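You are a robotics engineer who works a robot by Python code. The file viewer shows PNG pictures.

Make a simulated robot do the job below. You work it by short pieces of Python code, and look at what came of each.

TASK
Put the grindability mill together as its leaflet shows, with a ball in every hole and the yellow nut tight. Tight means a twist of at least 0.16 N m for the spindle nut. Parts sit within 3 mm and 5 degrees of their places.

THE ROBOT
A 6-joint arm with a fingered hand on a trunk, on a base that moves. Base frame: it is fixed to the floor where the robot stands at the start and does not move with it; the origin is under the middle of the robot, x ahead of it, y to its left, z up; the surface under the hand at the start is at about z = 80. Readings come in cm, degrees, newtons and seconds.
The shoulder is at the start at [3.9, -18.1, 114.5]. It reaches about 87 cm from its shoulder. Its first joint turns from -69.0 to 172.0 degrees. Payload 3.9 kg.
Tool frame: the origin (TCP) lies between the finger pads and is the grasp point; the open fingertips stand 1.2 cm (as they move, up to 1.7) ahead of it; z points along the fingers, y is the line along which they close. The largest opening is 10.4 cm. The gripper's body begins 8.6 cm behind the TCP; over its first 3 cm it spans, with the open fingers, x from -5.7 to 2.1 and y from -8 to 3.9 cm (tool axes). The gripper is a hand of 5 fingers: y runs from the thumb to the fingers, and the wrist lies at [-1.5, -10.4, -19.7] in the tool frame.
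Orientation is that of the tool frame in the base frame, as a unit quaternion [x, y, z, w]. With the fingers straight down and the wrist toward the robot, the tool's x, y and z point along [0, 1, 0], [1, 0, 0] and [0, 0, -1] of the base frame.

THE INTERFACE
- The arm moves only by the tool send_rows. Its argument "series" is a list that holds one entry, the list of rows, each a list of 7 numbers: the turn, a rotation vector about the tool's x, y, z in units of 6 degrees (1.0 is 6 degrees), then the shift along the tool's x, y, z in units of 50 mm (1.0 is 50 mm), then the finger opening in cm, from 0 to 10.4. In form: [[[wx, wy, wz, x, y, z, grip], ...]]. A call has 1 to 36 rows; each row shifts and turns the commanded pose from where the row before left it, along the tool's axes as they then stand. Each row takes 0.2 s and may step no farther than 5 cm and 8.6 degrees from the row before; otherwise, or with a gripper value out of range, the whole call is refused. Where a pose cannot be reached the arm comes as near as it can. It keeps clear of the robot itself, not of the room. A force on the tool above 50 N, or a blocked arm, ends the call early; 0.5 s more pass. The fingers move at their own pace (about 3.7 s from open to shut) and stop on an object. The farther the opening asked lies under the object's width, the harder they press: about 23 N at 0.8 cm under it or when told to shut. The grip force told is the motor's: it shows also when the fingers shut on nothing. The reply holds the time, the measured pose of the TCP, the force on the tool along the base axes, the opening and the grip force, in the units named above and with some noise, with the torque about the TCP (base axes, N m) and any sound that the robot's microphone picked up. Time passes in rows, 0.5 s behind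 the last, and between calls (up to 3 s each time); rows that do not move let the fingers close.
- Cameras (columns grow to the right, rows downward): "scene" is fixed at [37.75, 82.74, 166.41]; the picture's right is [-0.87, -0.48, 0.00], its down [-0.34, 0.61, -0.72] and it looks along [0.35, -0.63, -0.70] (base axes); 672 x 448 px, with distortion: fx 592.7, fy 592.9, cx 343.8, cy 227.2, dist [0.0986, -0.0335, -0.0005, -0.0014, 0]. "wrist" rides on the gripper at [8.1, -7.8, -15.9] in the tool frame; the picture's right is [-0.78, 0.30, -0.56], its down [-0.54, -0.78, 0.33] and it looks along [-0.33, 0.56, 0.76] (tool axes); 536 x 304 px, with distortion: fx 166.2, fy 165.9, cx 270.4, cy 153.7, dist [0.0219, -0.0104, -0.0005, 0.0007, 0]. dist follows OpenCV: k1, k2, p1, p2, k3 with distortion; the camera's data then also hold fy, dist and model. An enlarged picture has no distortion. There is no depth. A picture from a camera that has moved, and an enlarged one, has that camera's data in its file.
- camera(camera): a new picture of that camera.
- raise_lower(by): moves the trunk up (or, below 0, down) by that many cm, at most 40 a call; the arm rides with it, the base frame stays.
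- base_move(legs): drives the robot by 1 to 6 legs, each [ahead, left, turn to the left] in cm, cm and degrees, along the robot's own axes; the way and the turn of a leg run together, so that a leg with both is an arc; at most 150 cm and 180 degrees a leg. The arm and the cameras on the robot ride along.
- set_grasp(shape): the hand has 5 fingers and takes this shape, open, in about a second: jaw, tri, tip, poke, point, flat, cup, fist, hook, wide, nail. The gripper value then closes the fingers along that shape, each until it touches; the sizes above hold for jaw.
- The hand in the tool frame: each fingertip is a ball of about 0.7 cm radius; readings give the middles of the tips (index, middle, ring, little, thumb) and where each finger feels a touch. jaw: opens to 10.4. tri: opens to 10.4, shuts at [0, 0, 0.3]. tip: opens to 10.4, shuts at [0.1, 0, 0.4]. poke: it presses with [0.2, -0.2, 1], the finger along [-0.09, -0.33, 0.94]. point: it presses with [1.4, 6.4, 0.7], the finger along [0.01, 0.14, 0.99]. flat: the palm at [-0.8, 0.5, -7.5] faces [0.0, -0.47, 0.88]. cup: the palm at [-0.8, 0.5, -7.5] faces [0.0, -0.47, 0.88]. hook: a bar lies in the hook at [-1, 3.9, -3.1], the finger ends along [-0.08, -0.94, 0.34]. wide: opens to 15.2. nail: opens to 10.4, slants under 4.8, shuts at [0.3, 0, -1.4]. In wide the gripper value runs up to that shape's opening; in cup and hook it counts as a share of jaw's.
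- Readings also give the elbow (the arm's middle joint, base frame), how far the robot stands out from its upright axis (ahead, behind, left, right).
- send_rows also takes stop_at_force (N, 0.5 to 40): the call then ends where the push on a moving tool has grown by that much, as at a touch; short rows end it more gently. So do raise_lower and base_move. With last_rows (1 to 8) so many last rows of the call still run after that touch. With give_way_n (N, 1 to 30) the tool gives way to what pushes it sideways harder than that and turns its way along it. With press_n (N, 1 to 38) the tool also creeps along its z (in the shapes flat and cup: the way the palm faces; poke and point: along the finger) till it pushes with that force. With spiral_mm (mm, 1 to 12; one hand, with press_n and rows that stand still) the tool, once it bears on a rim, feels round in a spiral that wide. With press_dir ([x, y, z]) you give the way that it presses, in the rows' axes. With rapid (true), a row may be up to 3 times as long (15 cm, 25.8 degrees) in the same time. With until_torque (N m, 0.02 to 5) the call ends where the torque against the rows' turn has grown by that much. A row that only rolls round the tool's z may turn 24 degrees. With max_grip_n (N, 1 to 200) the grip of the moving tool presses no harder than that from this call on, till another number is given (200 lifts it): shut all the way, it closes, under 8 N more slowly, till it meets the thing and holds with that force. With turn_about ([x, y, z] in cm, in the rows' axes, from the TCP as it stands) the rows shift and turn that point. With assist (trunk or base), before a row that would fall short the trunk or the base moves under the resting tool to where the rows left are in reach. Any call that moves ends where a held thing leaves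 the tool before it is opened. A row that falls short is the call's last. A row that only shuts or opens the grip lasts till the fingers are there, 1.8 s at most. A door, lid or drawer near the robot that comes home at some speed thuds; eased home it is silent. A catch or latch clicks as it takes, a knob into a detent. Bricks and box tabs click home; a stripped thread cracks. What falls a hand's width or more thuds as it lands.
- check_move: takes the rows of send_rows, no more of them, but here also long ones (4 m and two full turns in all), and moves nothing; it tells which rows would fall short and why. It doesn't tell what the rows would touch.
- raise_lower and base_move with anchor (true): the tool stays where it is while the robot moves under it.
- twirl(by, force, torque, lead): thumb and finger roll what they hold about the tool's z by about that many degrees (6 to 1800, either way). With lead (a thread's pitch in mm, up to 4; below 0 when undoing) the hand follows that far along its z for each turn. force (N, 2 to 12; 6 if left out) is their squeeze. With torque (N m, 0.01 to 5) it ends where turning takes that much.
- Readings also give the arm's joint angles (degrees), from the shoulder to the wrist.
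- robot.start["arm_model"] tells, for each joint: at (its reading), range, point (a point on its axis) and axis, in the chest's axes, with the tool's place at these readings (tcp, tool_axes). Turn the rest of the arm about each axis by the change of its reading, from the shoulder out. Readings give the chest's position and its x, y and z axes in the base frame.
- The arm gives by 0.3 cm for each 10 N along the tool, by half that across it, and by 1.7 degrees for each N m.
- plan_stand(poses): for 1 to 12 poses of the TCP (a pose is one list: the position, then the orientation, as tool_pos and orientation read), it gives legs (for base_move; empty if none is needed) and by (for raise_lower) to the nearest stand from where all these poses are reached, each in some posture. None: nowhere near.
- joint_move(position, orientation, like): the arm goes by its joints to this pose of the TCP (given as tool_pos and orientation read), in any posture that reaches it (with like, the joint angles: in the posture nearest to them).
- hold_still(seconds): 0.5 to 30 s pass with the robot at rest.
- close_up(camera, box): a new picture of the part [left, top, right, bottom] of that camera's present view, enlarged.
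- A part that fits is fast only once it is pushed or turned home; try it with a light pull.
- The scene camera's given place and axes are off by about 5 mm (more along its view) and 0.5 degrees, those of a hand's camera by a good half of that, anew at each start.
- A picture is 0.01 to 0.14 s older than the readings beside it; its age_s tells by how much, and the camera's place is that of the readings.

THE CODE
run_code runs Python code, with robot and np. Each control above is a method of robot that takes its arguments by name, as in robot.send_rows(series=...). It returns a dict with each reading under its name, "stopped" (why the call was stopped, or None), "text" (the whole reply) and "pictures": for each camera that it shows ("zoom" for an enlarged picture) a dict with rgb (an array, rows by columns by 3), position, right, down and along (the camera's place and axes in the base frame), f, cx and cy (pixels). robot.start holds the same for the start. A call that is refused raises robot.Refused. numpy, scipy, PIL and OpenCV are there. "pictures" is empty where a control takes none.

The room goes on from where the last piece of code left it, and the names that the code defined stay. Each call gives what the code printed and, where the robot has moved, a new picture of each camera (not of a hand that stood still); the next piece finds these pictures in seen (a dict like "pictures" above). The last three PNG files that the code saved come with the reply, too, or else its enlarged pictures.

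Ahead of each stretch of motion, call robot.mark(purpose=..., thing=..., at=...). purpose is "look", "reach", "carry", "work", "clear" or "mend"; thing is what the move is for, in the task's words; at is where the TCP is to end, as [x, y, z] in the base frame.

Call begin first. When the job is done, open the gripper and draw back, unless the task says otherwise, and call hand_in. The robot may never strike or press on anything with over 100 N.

Request:
begin()

```text
The code runs in /workdir/runs/start0.
clock: 0.0
tool_pos: [48.78, -27.7, 106.51]
orientation: [0.708, 0.707, -0.001, -0.002]
wrist_force: [0.6, -0.3, -0.9]
ft_torque: [0.01, -0.02, -0.04]
finger_gap: 10.37
grasp_force: 0.1
shape: jaw
fingertips: [[0.57, 5.79, 0.3], [-1.15, 5.92, 0.43], [-2.83, 5.9, -0.02], [-4.26, 5.66, -1.89], [-0.03, -5.9, 0.24]]
joint angles: [-3.0, 146.9, 0.0, 130.3, 86.0, -22.3, 68.9]
elbow: [11.44, -36.3, 141.53]
trunk travel left (down, up): [-25.3, 20.4]
robot x, y, heading: [0.37, -0.14, 0.1]
stands out: [56.5, 28.4, 28.4, 44.1]
chest position: [0.0, -0.44, 114.84]
chest axes: [[0.9938, 0.0003, -0.1109], [0.0, 1.0, 0.0029], [0.1109, -0.0029, 0.9938]]
at 0 s; pictures: scene, wrist
```

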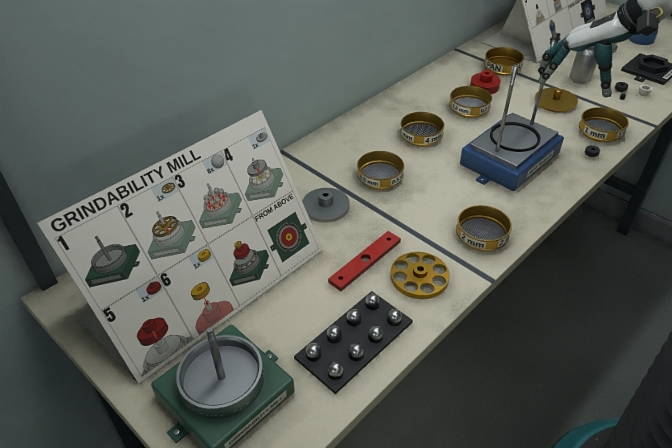

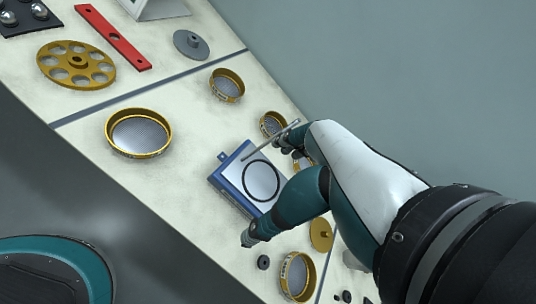

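```python
from PIL import Image
import cv2, json
def save(p,name): Image.fromarray(p['rgb']).save(name)
print(robot.start.keys())
print({k:v for k,v in robot.start.items() if k not in('pictures','text')})
for c,p in robot.start['pictures'].items(): print(c,{k:v for k,v in p.items() if k!='rgb'})
for i,b in enumerate([[30,100,330,390],[40,170,190,300],[170,110,330,250]]):
    r=robot.close_up(camera='scene',box=b); p=r['pictures']['zoom']; print(p['rgb'].shape); save(p,f'z{i}.png')
print(r['text'])
```

```text
dict_keys(['stopped', 'text', 'clock', 'tool_pos', 'orientation', 'wrist_force', 'ft_torque', 'finger_gap', 'grasp_force', 'shape', 'fingertips', 'joint angles', 'elbow', 'trunk travel left (down, up)', 'robot x, y, heading', 'stands out', 'chest position', 'chest axes', 'pictures', 'arm_model'])
{'stopped': None, 'clock': 0.0, 'tool_pos': [48.78, -27.7, 106.51], 'orientation': [0.708, 0.707, -0.001, -0.002], 'wrist_force': [0.6, -0.3, -0.9], 'ft_torque': [0.01, -0.02, -0.04], 'finger_gap': 10.37, 'grasp_force': 0.1, 'shape': 'jaw', 'fingertips': [[0.57, 5.79, 0.3], [-1.15, 5.92, 0.43], [-2.83, 5.9, -0.02], [-4.26, 5.66, -1.89], [-0.03, -5.9, 0.24]], 'joint angles': [-3.0, 146.9, 0.0, 130.3, 86.0, -22.3, 68.9], 'elbow': [11.44, -36.3, 141.53], 'trunk travel left (down, up)': [-25.3, 20.4], 'robot x, y, heading': [0.37, -0.14, 0.1], 'stands out': [56.5, 28.4, 28.4, 44.1], 'chest position': [0.0, -0.44, 114.84], 'chest axes': [[0.9938, 0.0003, -0.1109], [0.0, 1.0, 0.0029], [0.1109, -0.0029, 0.9938]], 'arm_model': {'at': [-3.03, 146.87, 0.0, 130.26, 86.04, -22.29, 68.94], 'range': [[-66.0, 170.0], [-23.0, 147.0], [0.0, 0.0], [2.0, 144.0], [-164.0, 164.0], [-115.0, 115.0], [-172.0, 172.0]], 'point': [[3.85, -10.83, 0.13], [3.85, -17.8, 0.15], [4.28, -23.2, 8.47], [8.26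, -35.8, 27.72], [17.41, -33.64, 23.9], [36.73, -28.6, 15.89], [40.5, -28.62, 11.89]], 'axis': [[-0.0003, -1.0, 0.0029], [-0.9987, 0.0005, 0.0518], [0.0, 0.0, 0.0], [0.0286, 0.839, 0.5434], [0.7342, 0.3513, -0.581], [0.6786, -0.3566, 0.6421], [0.6864, -0.0033, -0.7273]], 'slides': [False, False, False, False, False, False, False], 'tcp': [49.29, -27.19, -2.57], 'tool_axes': [[0.0001, 1.0, -0.0045], [0.9939, 0.0004, 0.1105], [0.1105, -0.0045, -0.9939]]}}
scene {'position': array([ 37.75,  82.74, 166.41]), 'right': array([-0.8749, -0.4844,  0.    ]), 'down': array([-0.3373,  0.6092, -0.7177]), 'along': array([ 0.3476, -0.6279, -0.6963]), 'f': 592.7, 'cx': 343.8, 'cy': 227.2, 'fy': 592.9, 'dist': array([ 0.0986, -0.0335, -0.0005, -0.0014,  0.    ]), 'model': 'radial', 'age_s': 0.041}
wrist {'position': array([ 41.07, -19.75, 122.44]), 'right': array([ 0.2977, -0.7765,  0.5554]), 'down': array([-0.777 , -0.5351, -0.3316]), 'along': array([ 0.5545, -0.3328, -0.7627]), 'f': 166.2, 'cx': 270.4, 'cy': 153.7, 'fy': 165.9, 'dist': array([ 0.0219, -0.0104, -0.0005,  0.0007,  0.    ]), 'model': 'radial', 'age_s': 0.026}
(448, 672, 3)
(448, 672, 3)
(448, 672, 3)
3.21 times; it has an f, cx and cy of its own
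at 0 s; pictures: z0.png, z1.png, z2.png
```

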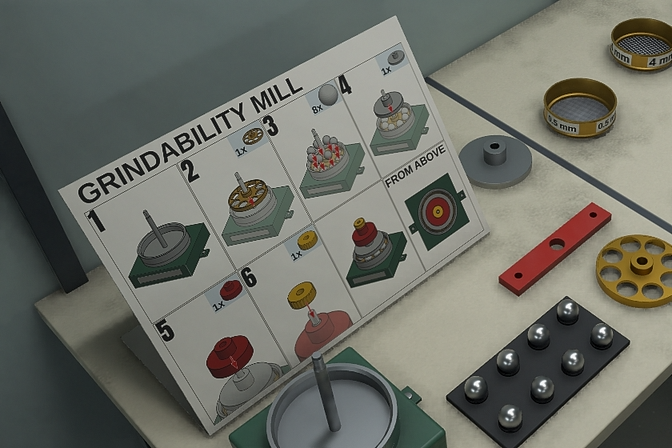

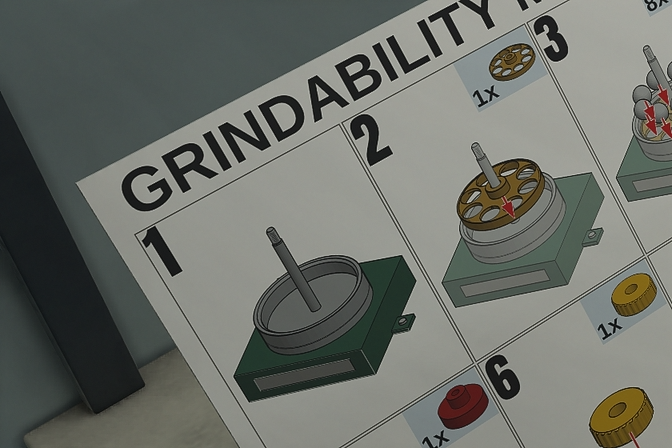

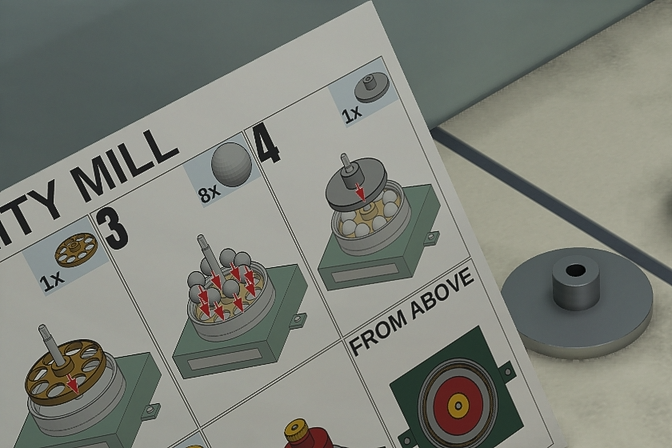

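```python
for i,b in enumerate([[100,240,260,370],[210,190,320,300],[440,20,672,180]]):
    r=robot.close_up(camera='scene',box=b); p=r['pictures']['zoom']; save(p,f'z{i}.png')
```

```text
at 0 s; pictures: z0.png, z1.png, z2.png
```

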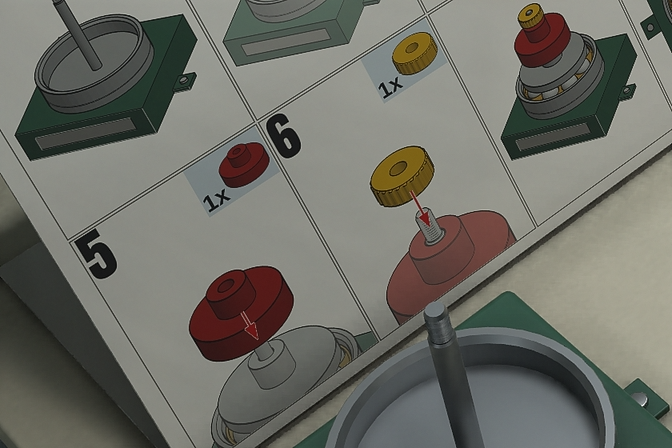

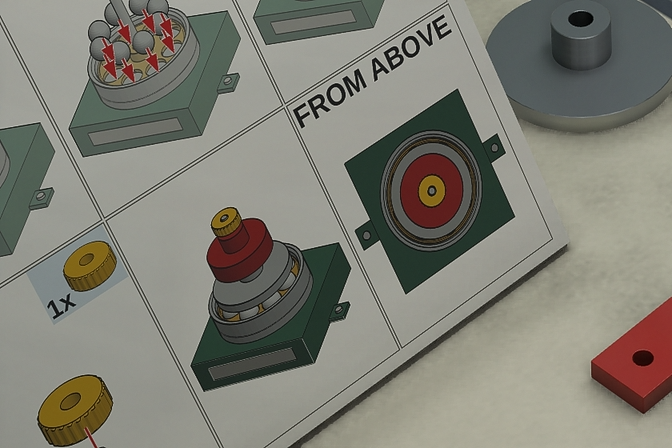

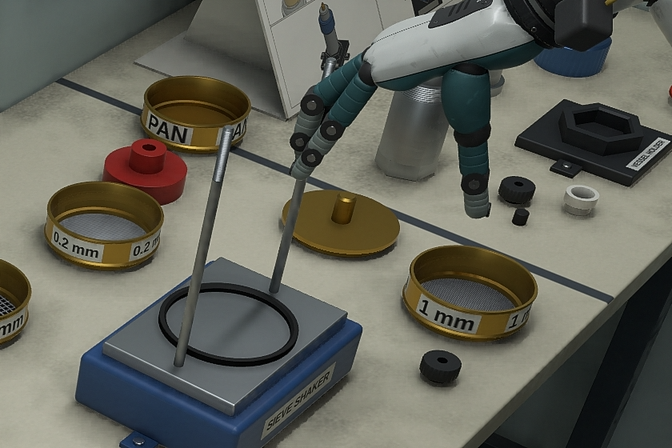

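```python
r=robot.close_up(camera='scene',box=[560,0,672,110]); save(r['pictures']['zoom'],'z0.png')
r=robot.close_up(camera='wrist',box=[0,0,260,170]); save(r['pictures']['zoom'],'z1.png')
r=robot.close_up(camera='wrist',box=[220,170,420,304]); save(r['pictures']['zoom'],'z2.png')
```

```text
at 0 s; pictures: z0.png, z1.png, z2.png
```

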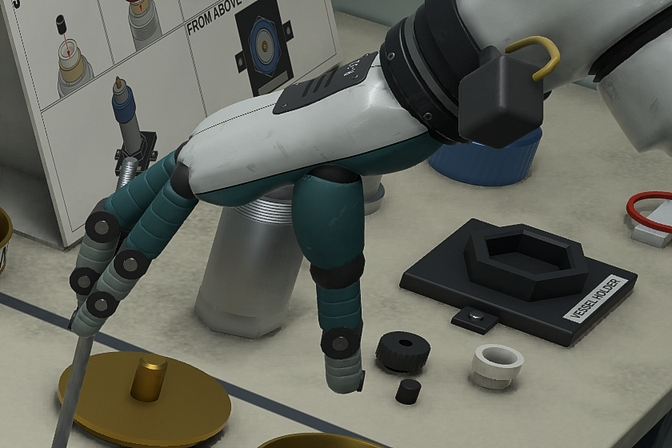

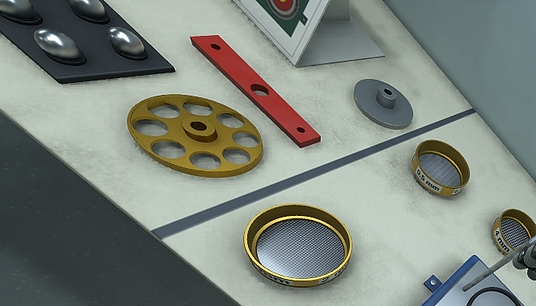

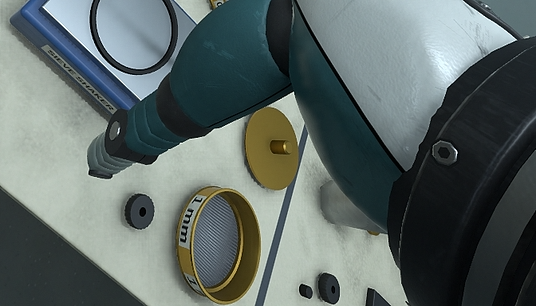

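```python
r=robot.close_up(camera='wrist',box=[330,240,390,290]); save(r['pictures']['zoom'],'z0.png'); zw=r['pictures']['zoom']
r=robot.close_up(camera='scene',box=[570,35,630,85]); save(r['pictures']['zoom'],'z1.png')
r=robot.close_up(camera='scene',box=[140,310,310,448]); save(r['pictures']['zoom'],'z2.png')
def ray(p,u,v):
    if 'dist' in p and p.get('dist') is not None and np.any(p['dist']):
        K=np.array([[p['f'],0,p['cx']],[0,p.get('fy',p['f']),p['cy']],[0,0,1]])
        x,y=cv2.undistortPoints(np.array([[[u,v]]],float),K,np.array(p['dist']))[0,0]
    else:
        x=(u-p['cx'])/p['f']; y=(v-p['cy'])/p.get('fy',p['f'])
    d=np.array(p['along'])+x*np.array(p['right'])+y*np.array(p['down'])
    return np.array(p['position'],float),d/np.linalg.norm(d)
def onz(p,u,v,z):
    o,d=ray(p,u,v); return o+d*(z-o[2])/d[2]
def proj(p,P):
    P=np.atleast_2d(np.array(P,float))-p['position']
    c=np.stack([P@p['right'],P@p['down'],P@p['along']],1)
    K=np.array([[p['f'],0,p['cx']],[0,p.get('fy',p['f']),p['cy']],[0,0,1]])
    dist=np.array(p['dist']) if p.get('dist') is not None else np.zeros(5)
    return cv2.projectPoints(c,np.zeros(3),np.zeros(3),K,dist)[0][:,0]
def tri(rays):
    A=np.zeros((3,3));b=np.zeros(3)
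    for o,d in rays:
        M=np.eye(3)-np.outer(d,d);A+=M;b+=M@o
    X=np.linalg.solve(A,b)
    return X,[np.linalg.norm(np.cross(X-o,d)) for o,d in rays]
S=robot.start['pictures']['scene'];W=robot.start['pictures']['wrist']
np.set_printoptions(precision=2,suppress=True)
for n,uv,z in [('spindle',(221,378),84),('cage',(420,273),81),('ring',(326,205),81),('red',(485,82),82),('ball',(335,370),82),('ball',(373,300),82),('vessel',(581,78),80),('edge',(494,281),80),('edge',(330,448),80),('edge',(650,124),80),('back',(282,150),80),('leaf',(321,252),80),('leaf',(138,381),80),('shaker',(515,137),87)]:
    print(n,onz(S,*uv,z))
print({k:v for k,v in zw.items() if k!='rgb'})
```

```text
spindle [79.28 47.48 84.  ]
cage [61.53  9.66 81.  ]
ring [87.06  1.58 81.  ]
red [ 73.77 -61.04  82.  ]
ball [64.94 36.58 82.  ]
ball [66.07 20.64 82.  ]
vessel [ 52.22 -78.51  80.  ]
edge [48.73  3.83 80.  ]
edge [59.66 47.4  80.  ]
edge [ 32.21 -64.07  80.  ]
back [106.84 -11.33  80.  ]
leaf [81.43 13.28 80.  ]
leaf [92.77 52.54 80.  ]
shaker [ 57.72 -33.16  87.  ]
{'position': array([ 41.07, -19.75, 122.44]), 'right': array([ 0.3 , -0.78,  0.56]), 'down': array([-0.78, -0.54, -0.33]), 'along': array([ 0.55, -0.33, -0.76]), 'f': 1025.3, 'cx': -278.5, 'cy': -527.7, 'age_s': 0.026}
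at 0 s; pictures: z0.png, z1.png, z2.png
```

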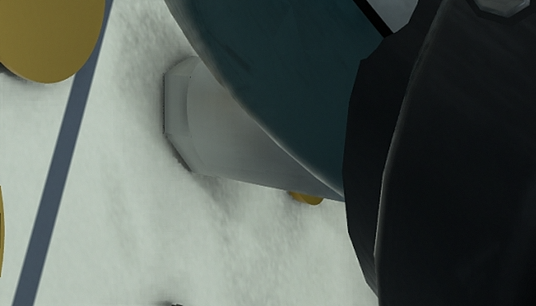

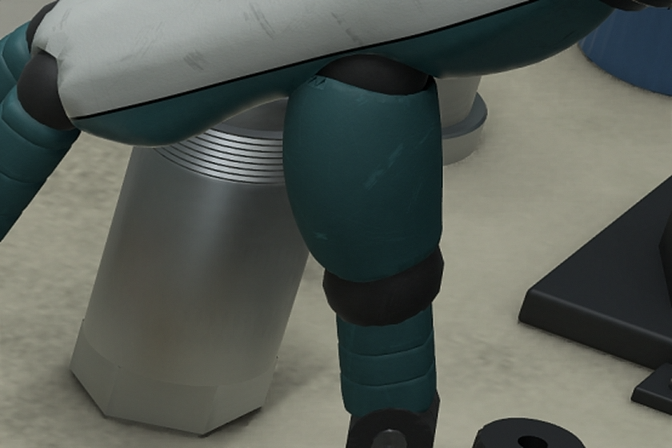

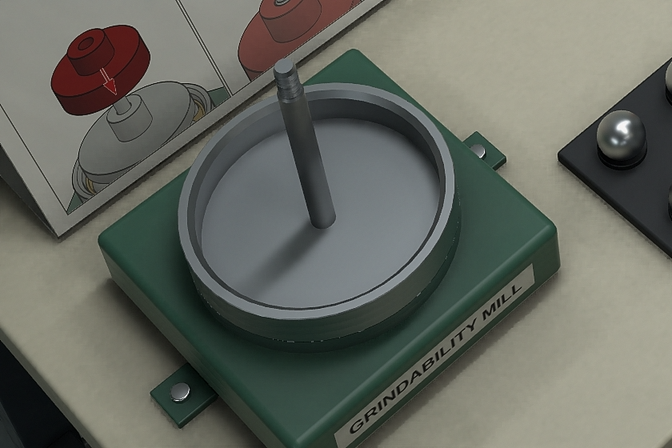

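```python
print('yellow',onz(zw,308,198,81))
def topdown(p,x0,x1,y0,y1,z,s):
    xs=np.arange(x1,x0,-1/s); ys=np.arange(y1,y0,-1/s)
    Y,X=np.meshgrid(ys,xs)
    P=np.stack([X.ravel(),Y.ravel(),np.full(X.size,z)],1)
    uv=proj(p,P).astype(np.float32)
    bad=((P-p['position'])@p['along'])<1
    uv[bad]=-10
    uv=uv.reshape(*X.shape,2)
    return cv2.remap(p['rgb'],uv[...,0],uv[...,1],cv2.INTER_CUBIC)
def grid(im,x0,x1,y0,y1,s,step=10):
    im=im.copy()
    for x in np.arange(np.ceil(x0/step)*step,x1,step):
        v=int((x1-x)*s); cv2.line(im,(0,v),(im.shape[1],v),(0,255,255),1); cv2.putText(im,f'{x:.0f}',(0,v-2),0,0.4,(255,255,0))
    for y in np.arange(np.ceil(y0/step)*step,y1,step):
        u=int((y1-y)*s); cv2.line(im,(u,0),(u,im.shape[0]),(0,255,255),1); cv2.putText(im,f'{y:.0f}',(u+2,12),0,0.4,(255,255,0))
    return im
a=(10,120,-130,70)
Image.fromarray(grid(topdown(S,*a,80,7),*a,7)).save('z0.png')
Image.fromarray(grid(topdown(W,*a,80,7),*a,7)).save('z1.png')
r=robot.close_up(camera='scene',box=[285,225,460,395]); save(r['pictures']['zoom'],'z2.png')
```

```text
yellow [ 51.73 -90.21  81.  ]
at 0 s; pictures: z0.png, z1.png, z2.png
```

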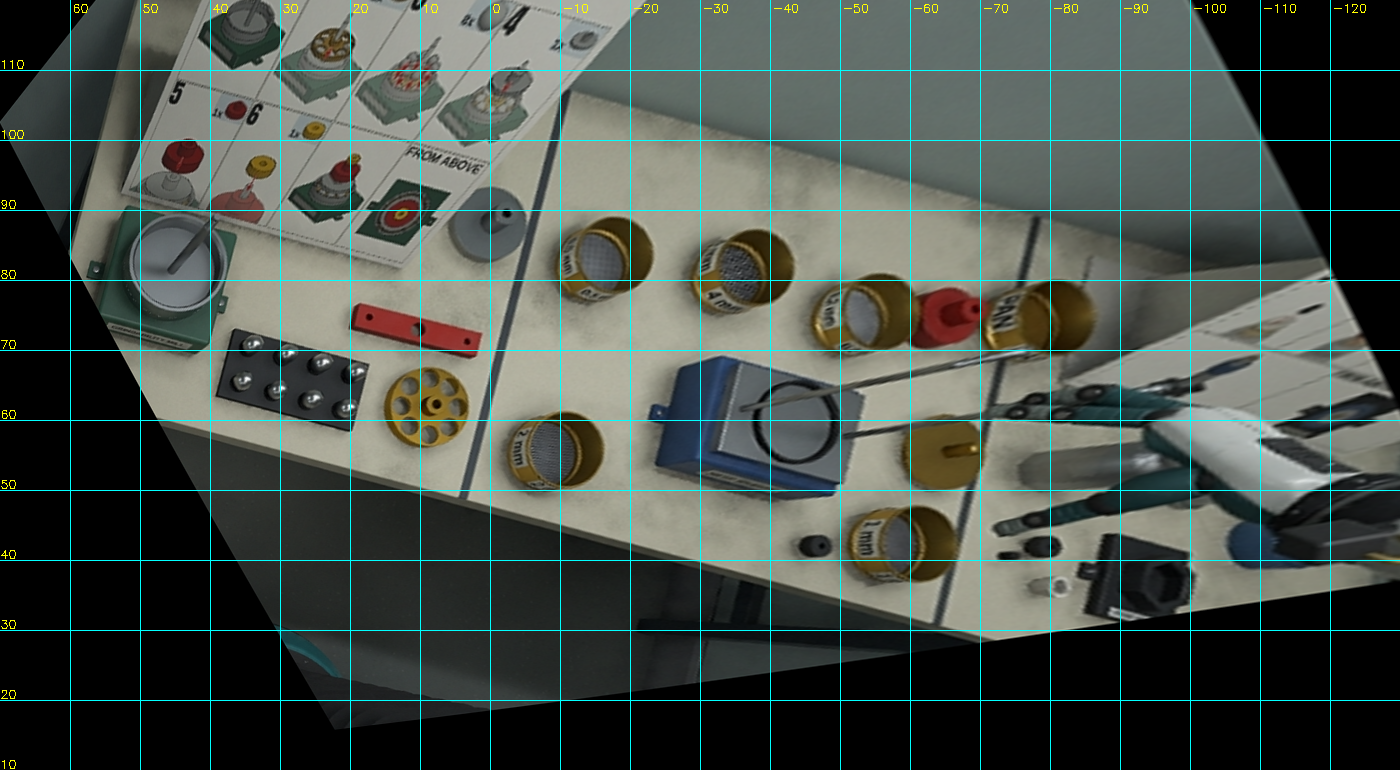

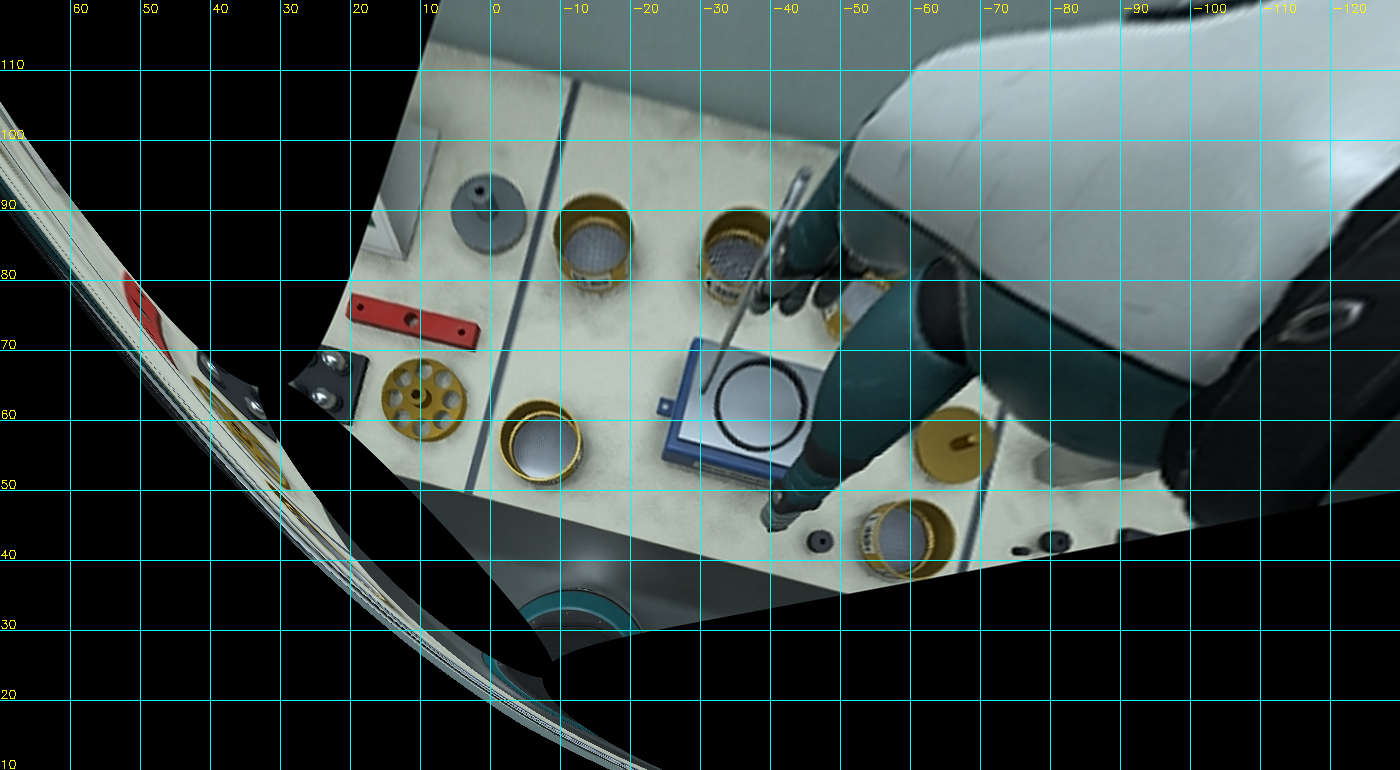

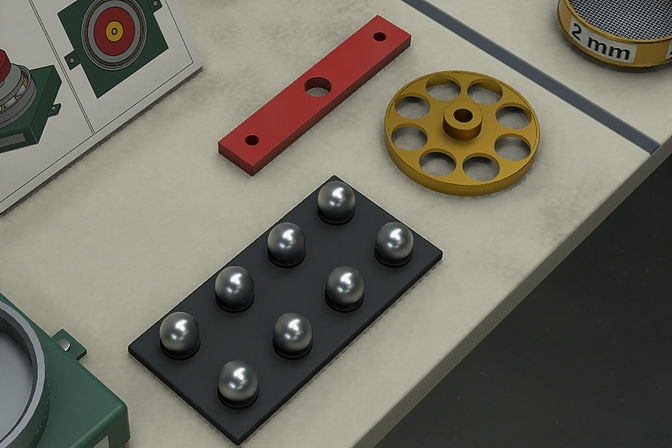

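```python
def zoom(cam,box,name=None,up=1):
    p=robot.close_up(camera=cam,box=[float(x) for x in box])['pictures']['zoom']
    if name:
        im=Image.fromarray(p['rgb'])
        if up!=1: im=im.resize((int(im.width*up),int(im.height*up)),Image.BICUBIC)
        im.save(name)
    return p
Zc=zoom('scene',[380,245,460,302],'z0.png',2)
Zcw=zoom('wrist',[30,35,125,95],'z1.png',2)
Zm=zoom('scene',[165,322,280,422],'z2.png',2)
for p in (Zc,Zcw,Zm): print(p['f'],p['cx'],p['cy'])
```

```text
4667.4 -262.6 -140.2
812.3 1218.8 590.5
2685.4 878.9 -424.9
at 0 s; pictures: z0.png, z1.png, z2.png
```

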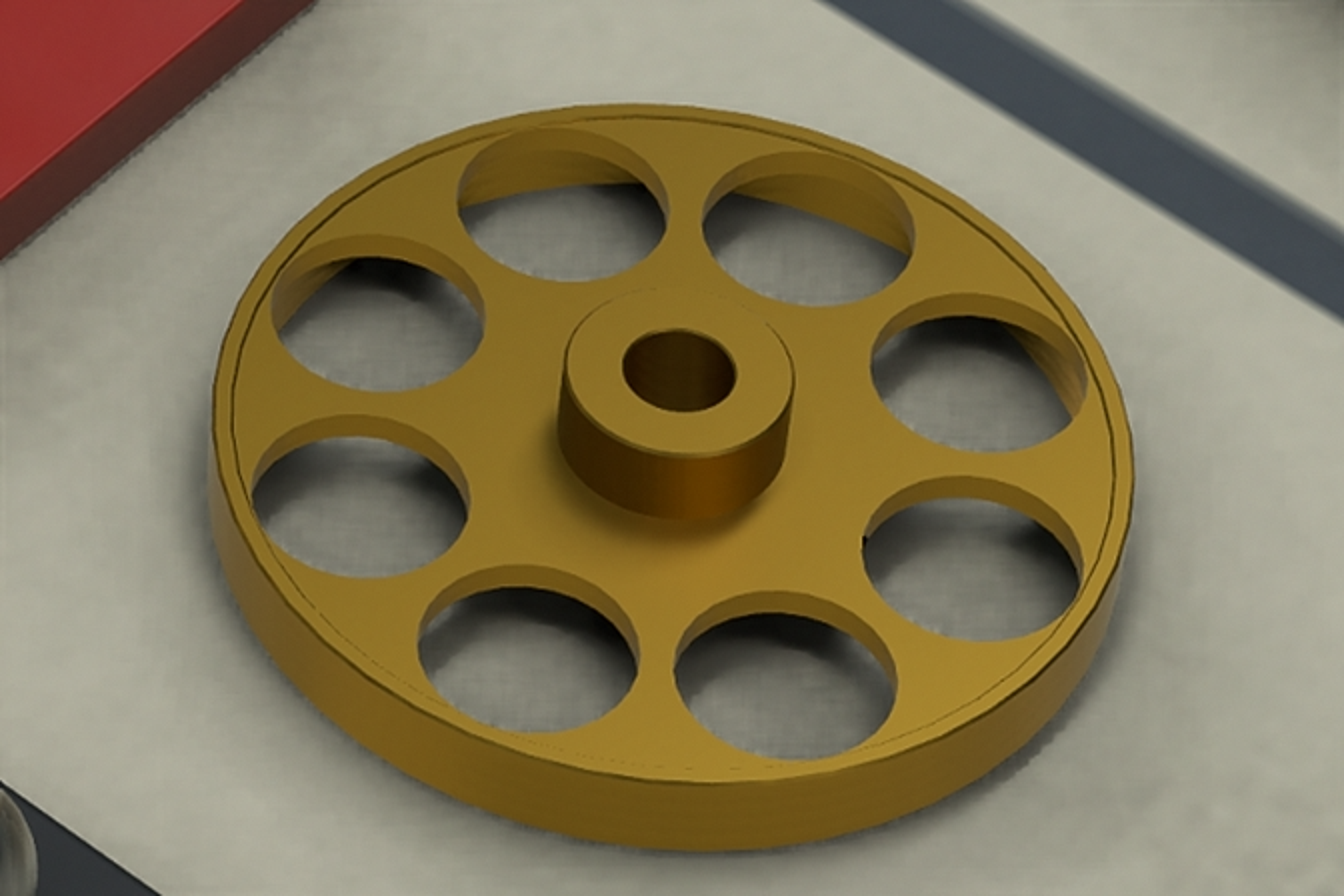

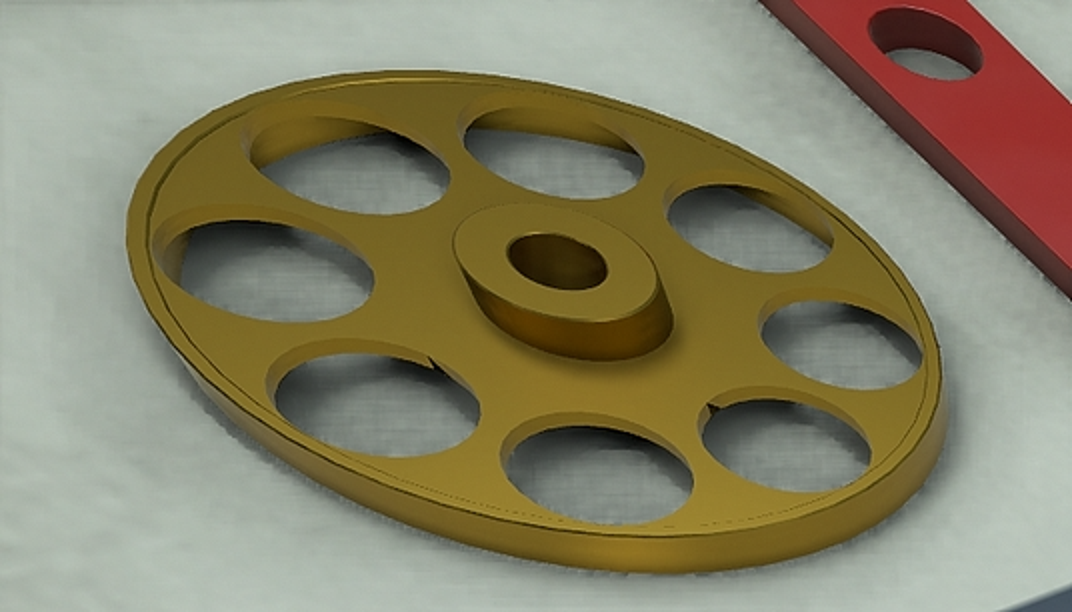

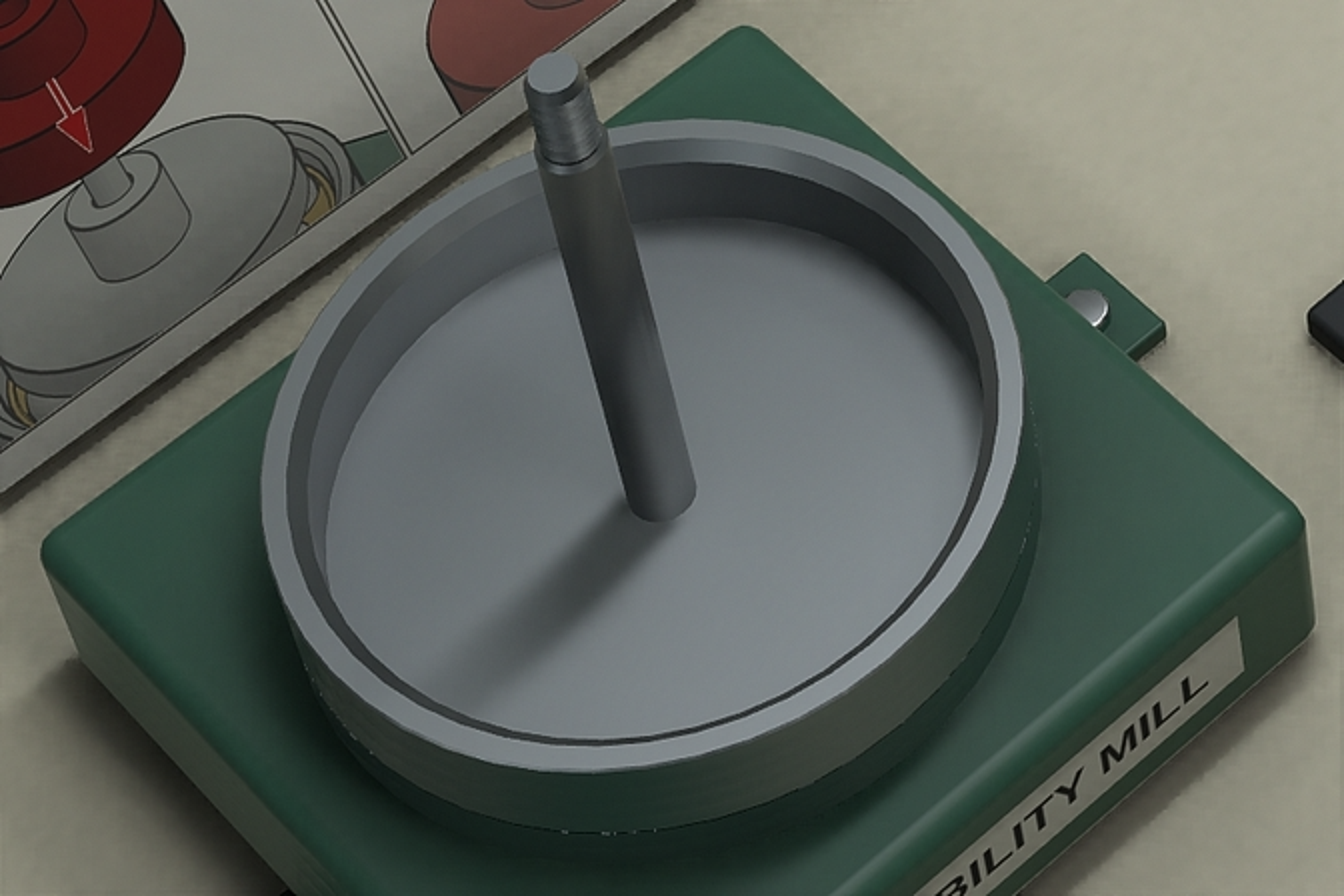

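```python
def U(u,v,k=2): return ((u+.5)/k-.5,(v+.5)/k-.5)
print(tri([ray(Zc,*U(679,370)),ray(Zcw,*U(557,262))]))
def circ(p,pts,z):
    Q=np.array([onz(p,*U(*q),z) for q in pts])[:,:2]
    A=np.c_[2*Q,np.ones(len(Q))]; s=np.linalg.lstsq(A,(Q**2).sum(1),rcond=None)[0]
    return s[:2],np.sqrt(s[2]+s[:2]@s[:2])
for z in (81,82,83):
  print(z,'hub',circ(Zc,[(566,370),(794,375),(680,454),(680,288)],z),'bore',circ(Zc,[(623,369),(736,372),(679,329),(679,411)],z))
Zr=zoom('scene',[295,180,360,228],'z0.png',2)
Zrw=zoom('wrist',[165,22,220,66],'z1.png',2)
Zred=zoom('scene',[455,45,530,105],'z2.png',2)
```

```text
(array([62.17,  9.13, 81.89]), [np.float64(0.4741381520220695), np.float64(0.4741381520220523)])
81 hub (array([61.92,  8.58]), np.float64(1.3820057223406166)) bore (array([61.93,  8.58]), np.float64(0.6837540562594866))
82 hub (array([61.64,  9.45]), np.float64(1.3658248802580337)) bore (array([61.65,  9.45]), np.float64(0.6757485059012102))
83 hub (array([61.36, 10.32]), np.float64(1.3496440381755472)) bore (array([61.36, 10.31]), np.float64(0.6677429555385272))
at 0 s; pictures: z0.png, z1.png, z2.png
```

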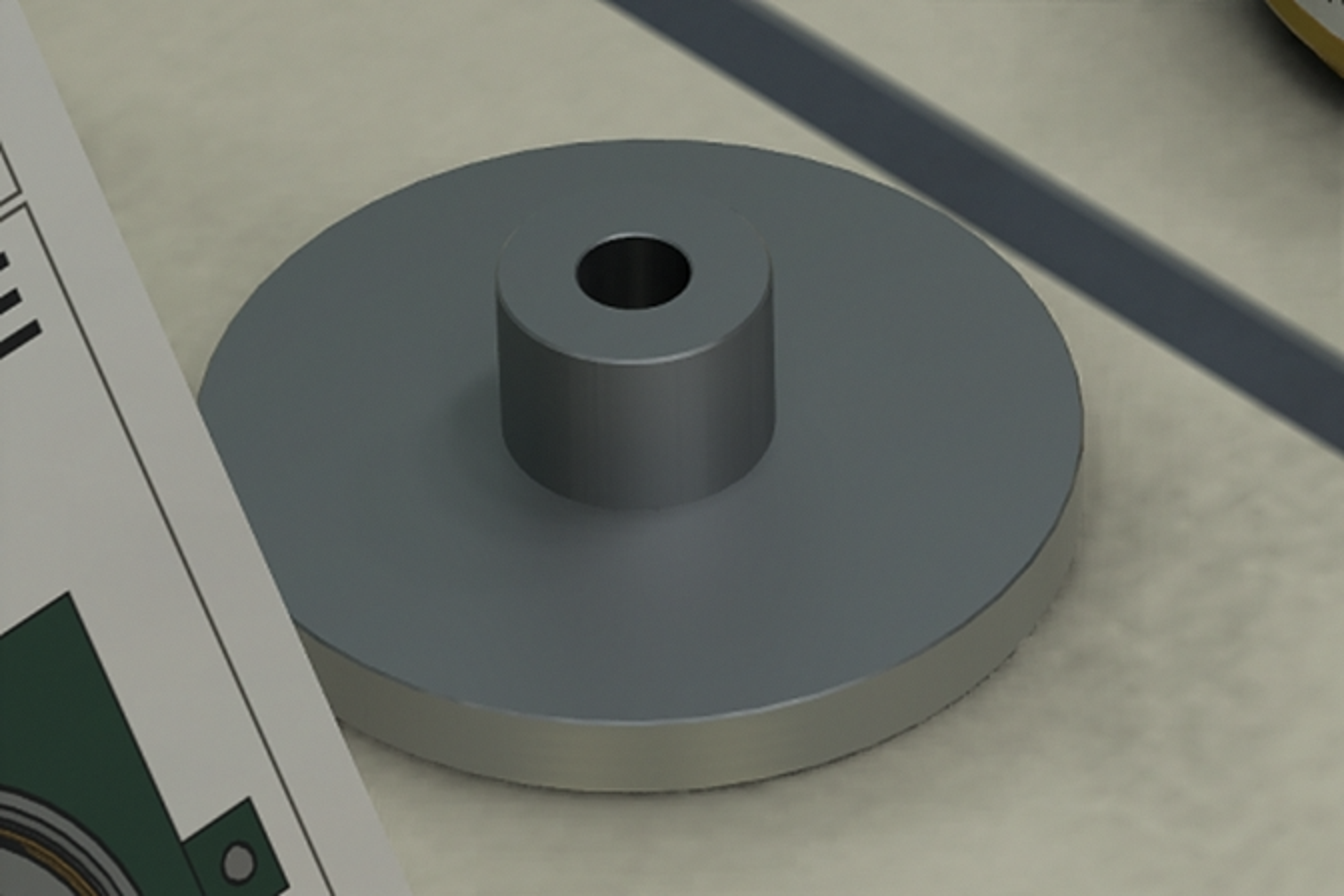

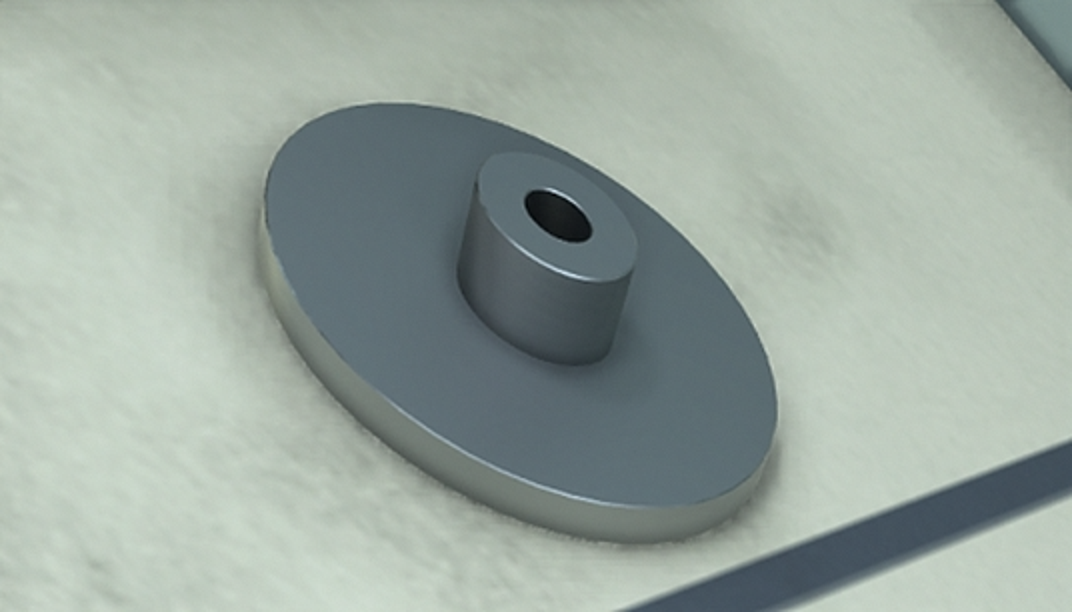

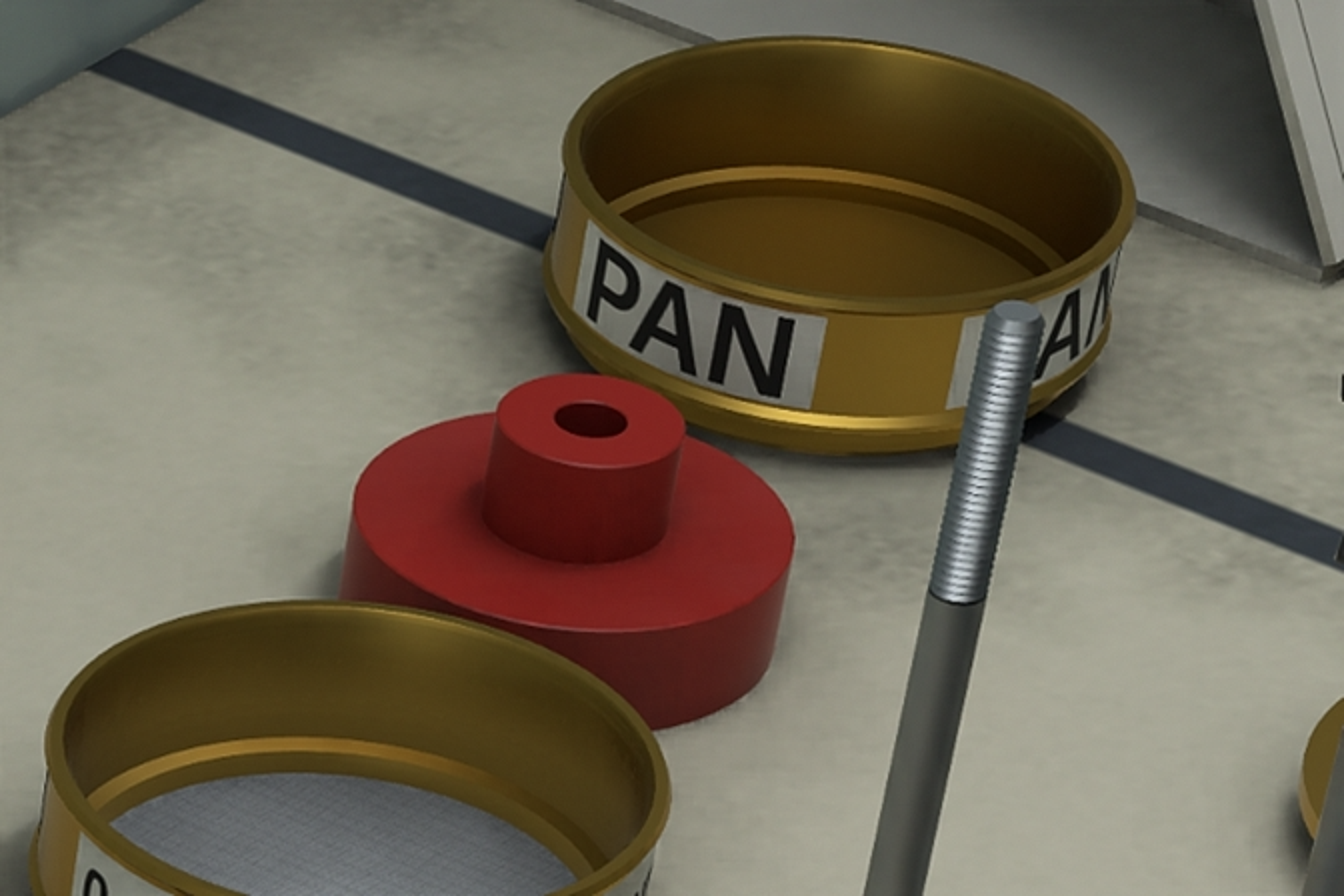

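```python
from scipy.optimize import least_squares
from scipy.spatial.transform import Rotation as Rot, Slerp
def fitstack(p,rings,x0,fixed,k=2):
    # rings: list of (rname,zname,pts)
    names=list(x0)
    def res(v):
        d=dict(zip(names,v));d.update(fixed);out=[]
        for rn,zn,pts in rings:
            for q in pts:
                P=onz(p,*U(*q,k),d[zn]); 
                if rn is None: out+= [P[0]-d['x'],P[1]-d['y']]
                else: out.append(np.hypot(P[0]-d['x'],P[1]-d['y'])-d[rn])
        return out
    s=least_squares(res,[x0[n] for n in names]); 
    return {n:round(float(v),2) for n,v in zip(names,s.x)},round(float(np.sqrt(np.mean(s.fun**2))),3)
print('cage',fitstack(Zc,[('rh','zt',[(566,370),(794,375),(680,454),(680,288)]),('rb','zt',[(623,369),(736,372),(679,329),(679,411)]),('rh','zp',[(675,519),(600,495),(750,497)]),('R','zp',[(214,400),(1133,470),(630,103),(700,783),(350,660),(1000,708)]),('R','z0',[(700,851),(400,770),(950,800)])],dict(x=61,y=9,rh=1.4,rb=.7,zt=82,zp=81,R=5),dict(z0=80)))
print('ring',fitstack(Zr,[('rh','zt',[(497,275),(773,272),(635,362),(530,332),(740,332)]),('rb','zt',[(575,272),(692,271),(634,234),(634,310)]),('rh','zp',[(640,511),(540,484),(740,481)]),('R','zp',[(650,139),(1084,420),(640,721),(300,625),(200,395),(950,636)]),('R','z0',[(640,793),(400,750),(900,738)])],dict(x=87,y=1,rh=1.4,rb=.7,zt=84,zp=81,R=5),dict(z0=80)))
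print(tri([ray(Zr,*U(634,272)),ray(Zrw,*U(558,215))]))
print('red',fitstack(Zred,[('rh','zt',[(496,417),(686,424),(591,374),(591,467)]),('rb','zt',[(554,418),(628,420),(591,401),(591,437)]),('rh','zp',[(578,562),(510,545),(640,548)]),('R','zp',[(353,505),(794,535),(580,630),(430,425)]),('R','z0',[(670,724),(740,695)])],dict(x=73,y=-60,rh=1.4,rb=.7,zt=84,zp=82,R=4),dict(z0=80)))
print('mill',fitstack(Zm,[('Ro','zr',[(262,490),(1024,400),(700,119),(590,772),(350,683),(900,650)]),('Ri','zf',[(720,217),(326,545),(400,350),(900,280)]),('Ri','zi',[(710,162),(308,490),(982,400),(600,739)]),('rs','zf',[(660,521),(696,490),(630,506)]),(None,'zt',[(552,73)]),('rs','zs',[(573,176),(607,145),(538,156)]),('Ro','zb',[(600,833),(340,715),(1030,530)])],dict(x=79,y=47,Ro=6.5,Ri=5.7,zr=86,zi=86,rs=.6,zt=95,zs=93,zb=84),dict(zf=84)))
Zm2=zoom('scene',[140,310,310,448],'z0.png',2)
Zb=zoom('scene',[290,285,420,395],'z1.png',2)
Zsh=zoom('scene',[450,50,600,200],'z2.png',2)
```

```text
cage ({'x': 61.53, 'y': 9.76, 'rh': 1.37, 'rb': 0.67, 'zt': 82.36, 'zp': 81.24, 'R': 5.53}, 0.026)
ring ({'x': 87.43, 'y': 1.02, 'rh': 1.56, 'rb': 0.66, 'zt': 83.39, 'zp': 81.1, 'R': 5.09}, 0.027)
(array([88.41, -0.05, 82.86]), [np.float64(0.6000192564523932), np.float64(0.6000192564523638)])
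red ({'x': 73.98, 'y': -62.07, 'rh': 1.64, 'rb': 0.65, 'zt': 84.05, 'zp': 82.1, 'R': 3.91}, 0.046)
mill ({'x': 79.37, 'y': 47.25, 'Ro': 6.49, 'Ri': 5.76, 'zr': 85.98, 'zi': 85.7, 'rs': 0.58, 'zt': 96.25, 'zs': 94.26, 'zb': 83.91}, 0.034)
at 0 s; pictures: z0.png, z1.png, z2.png
```

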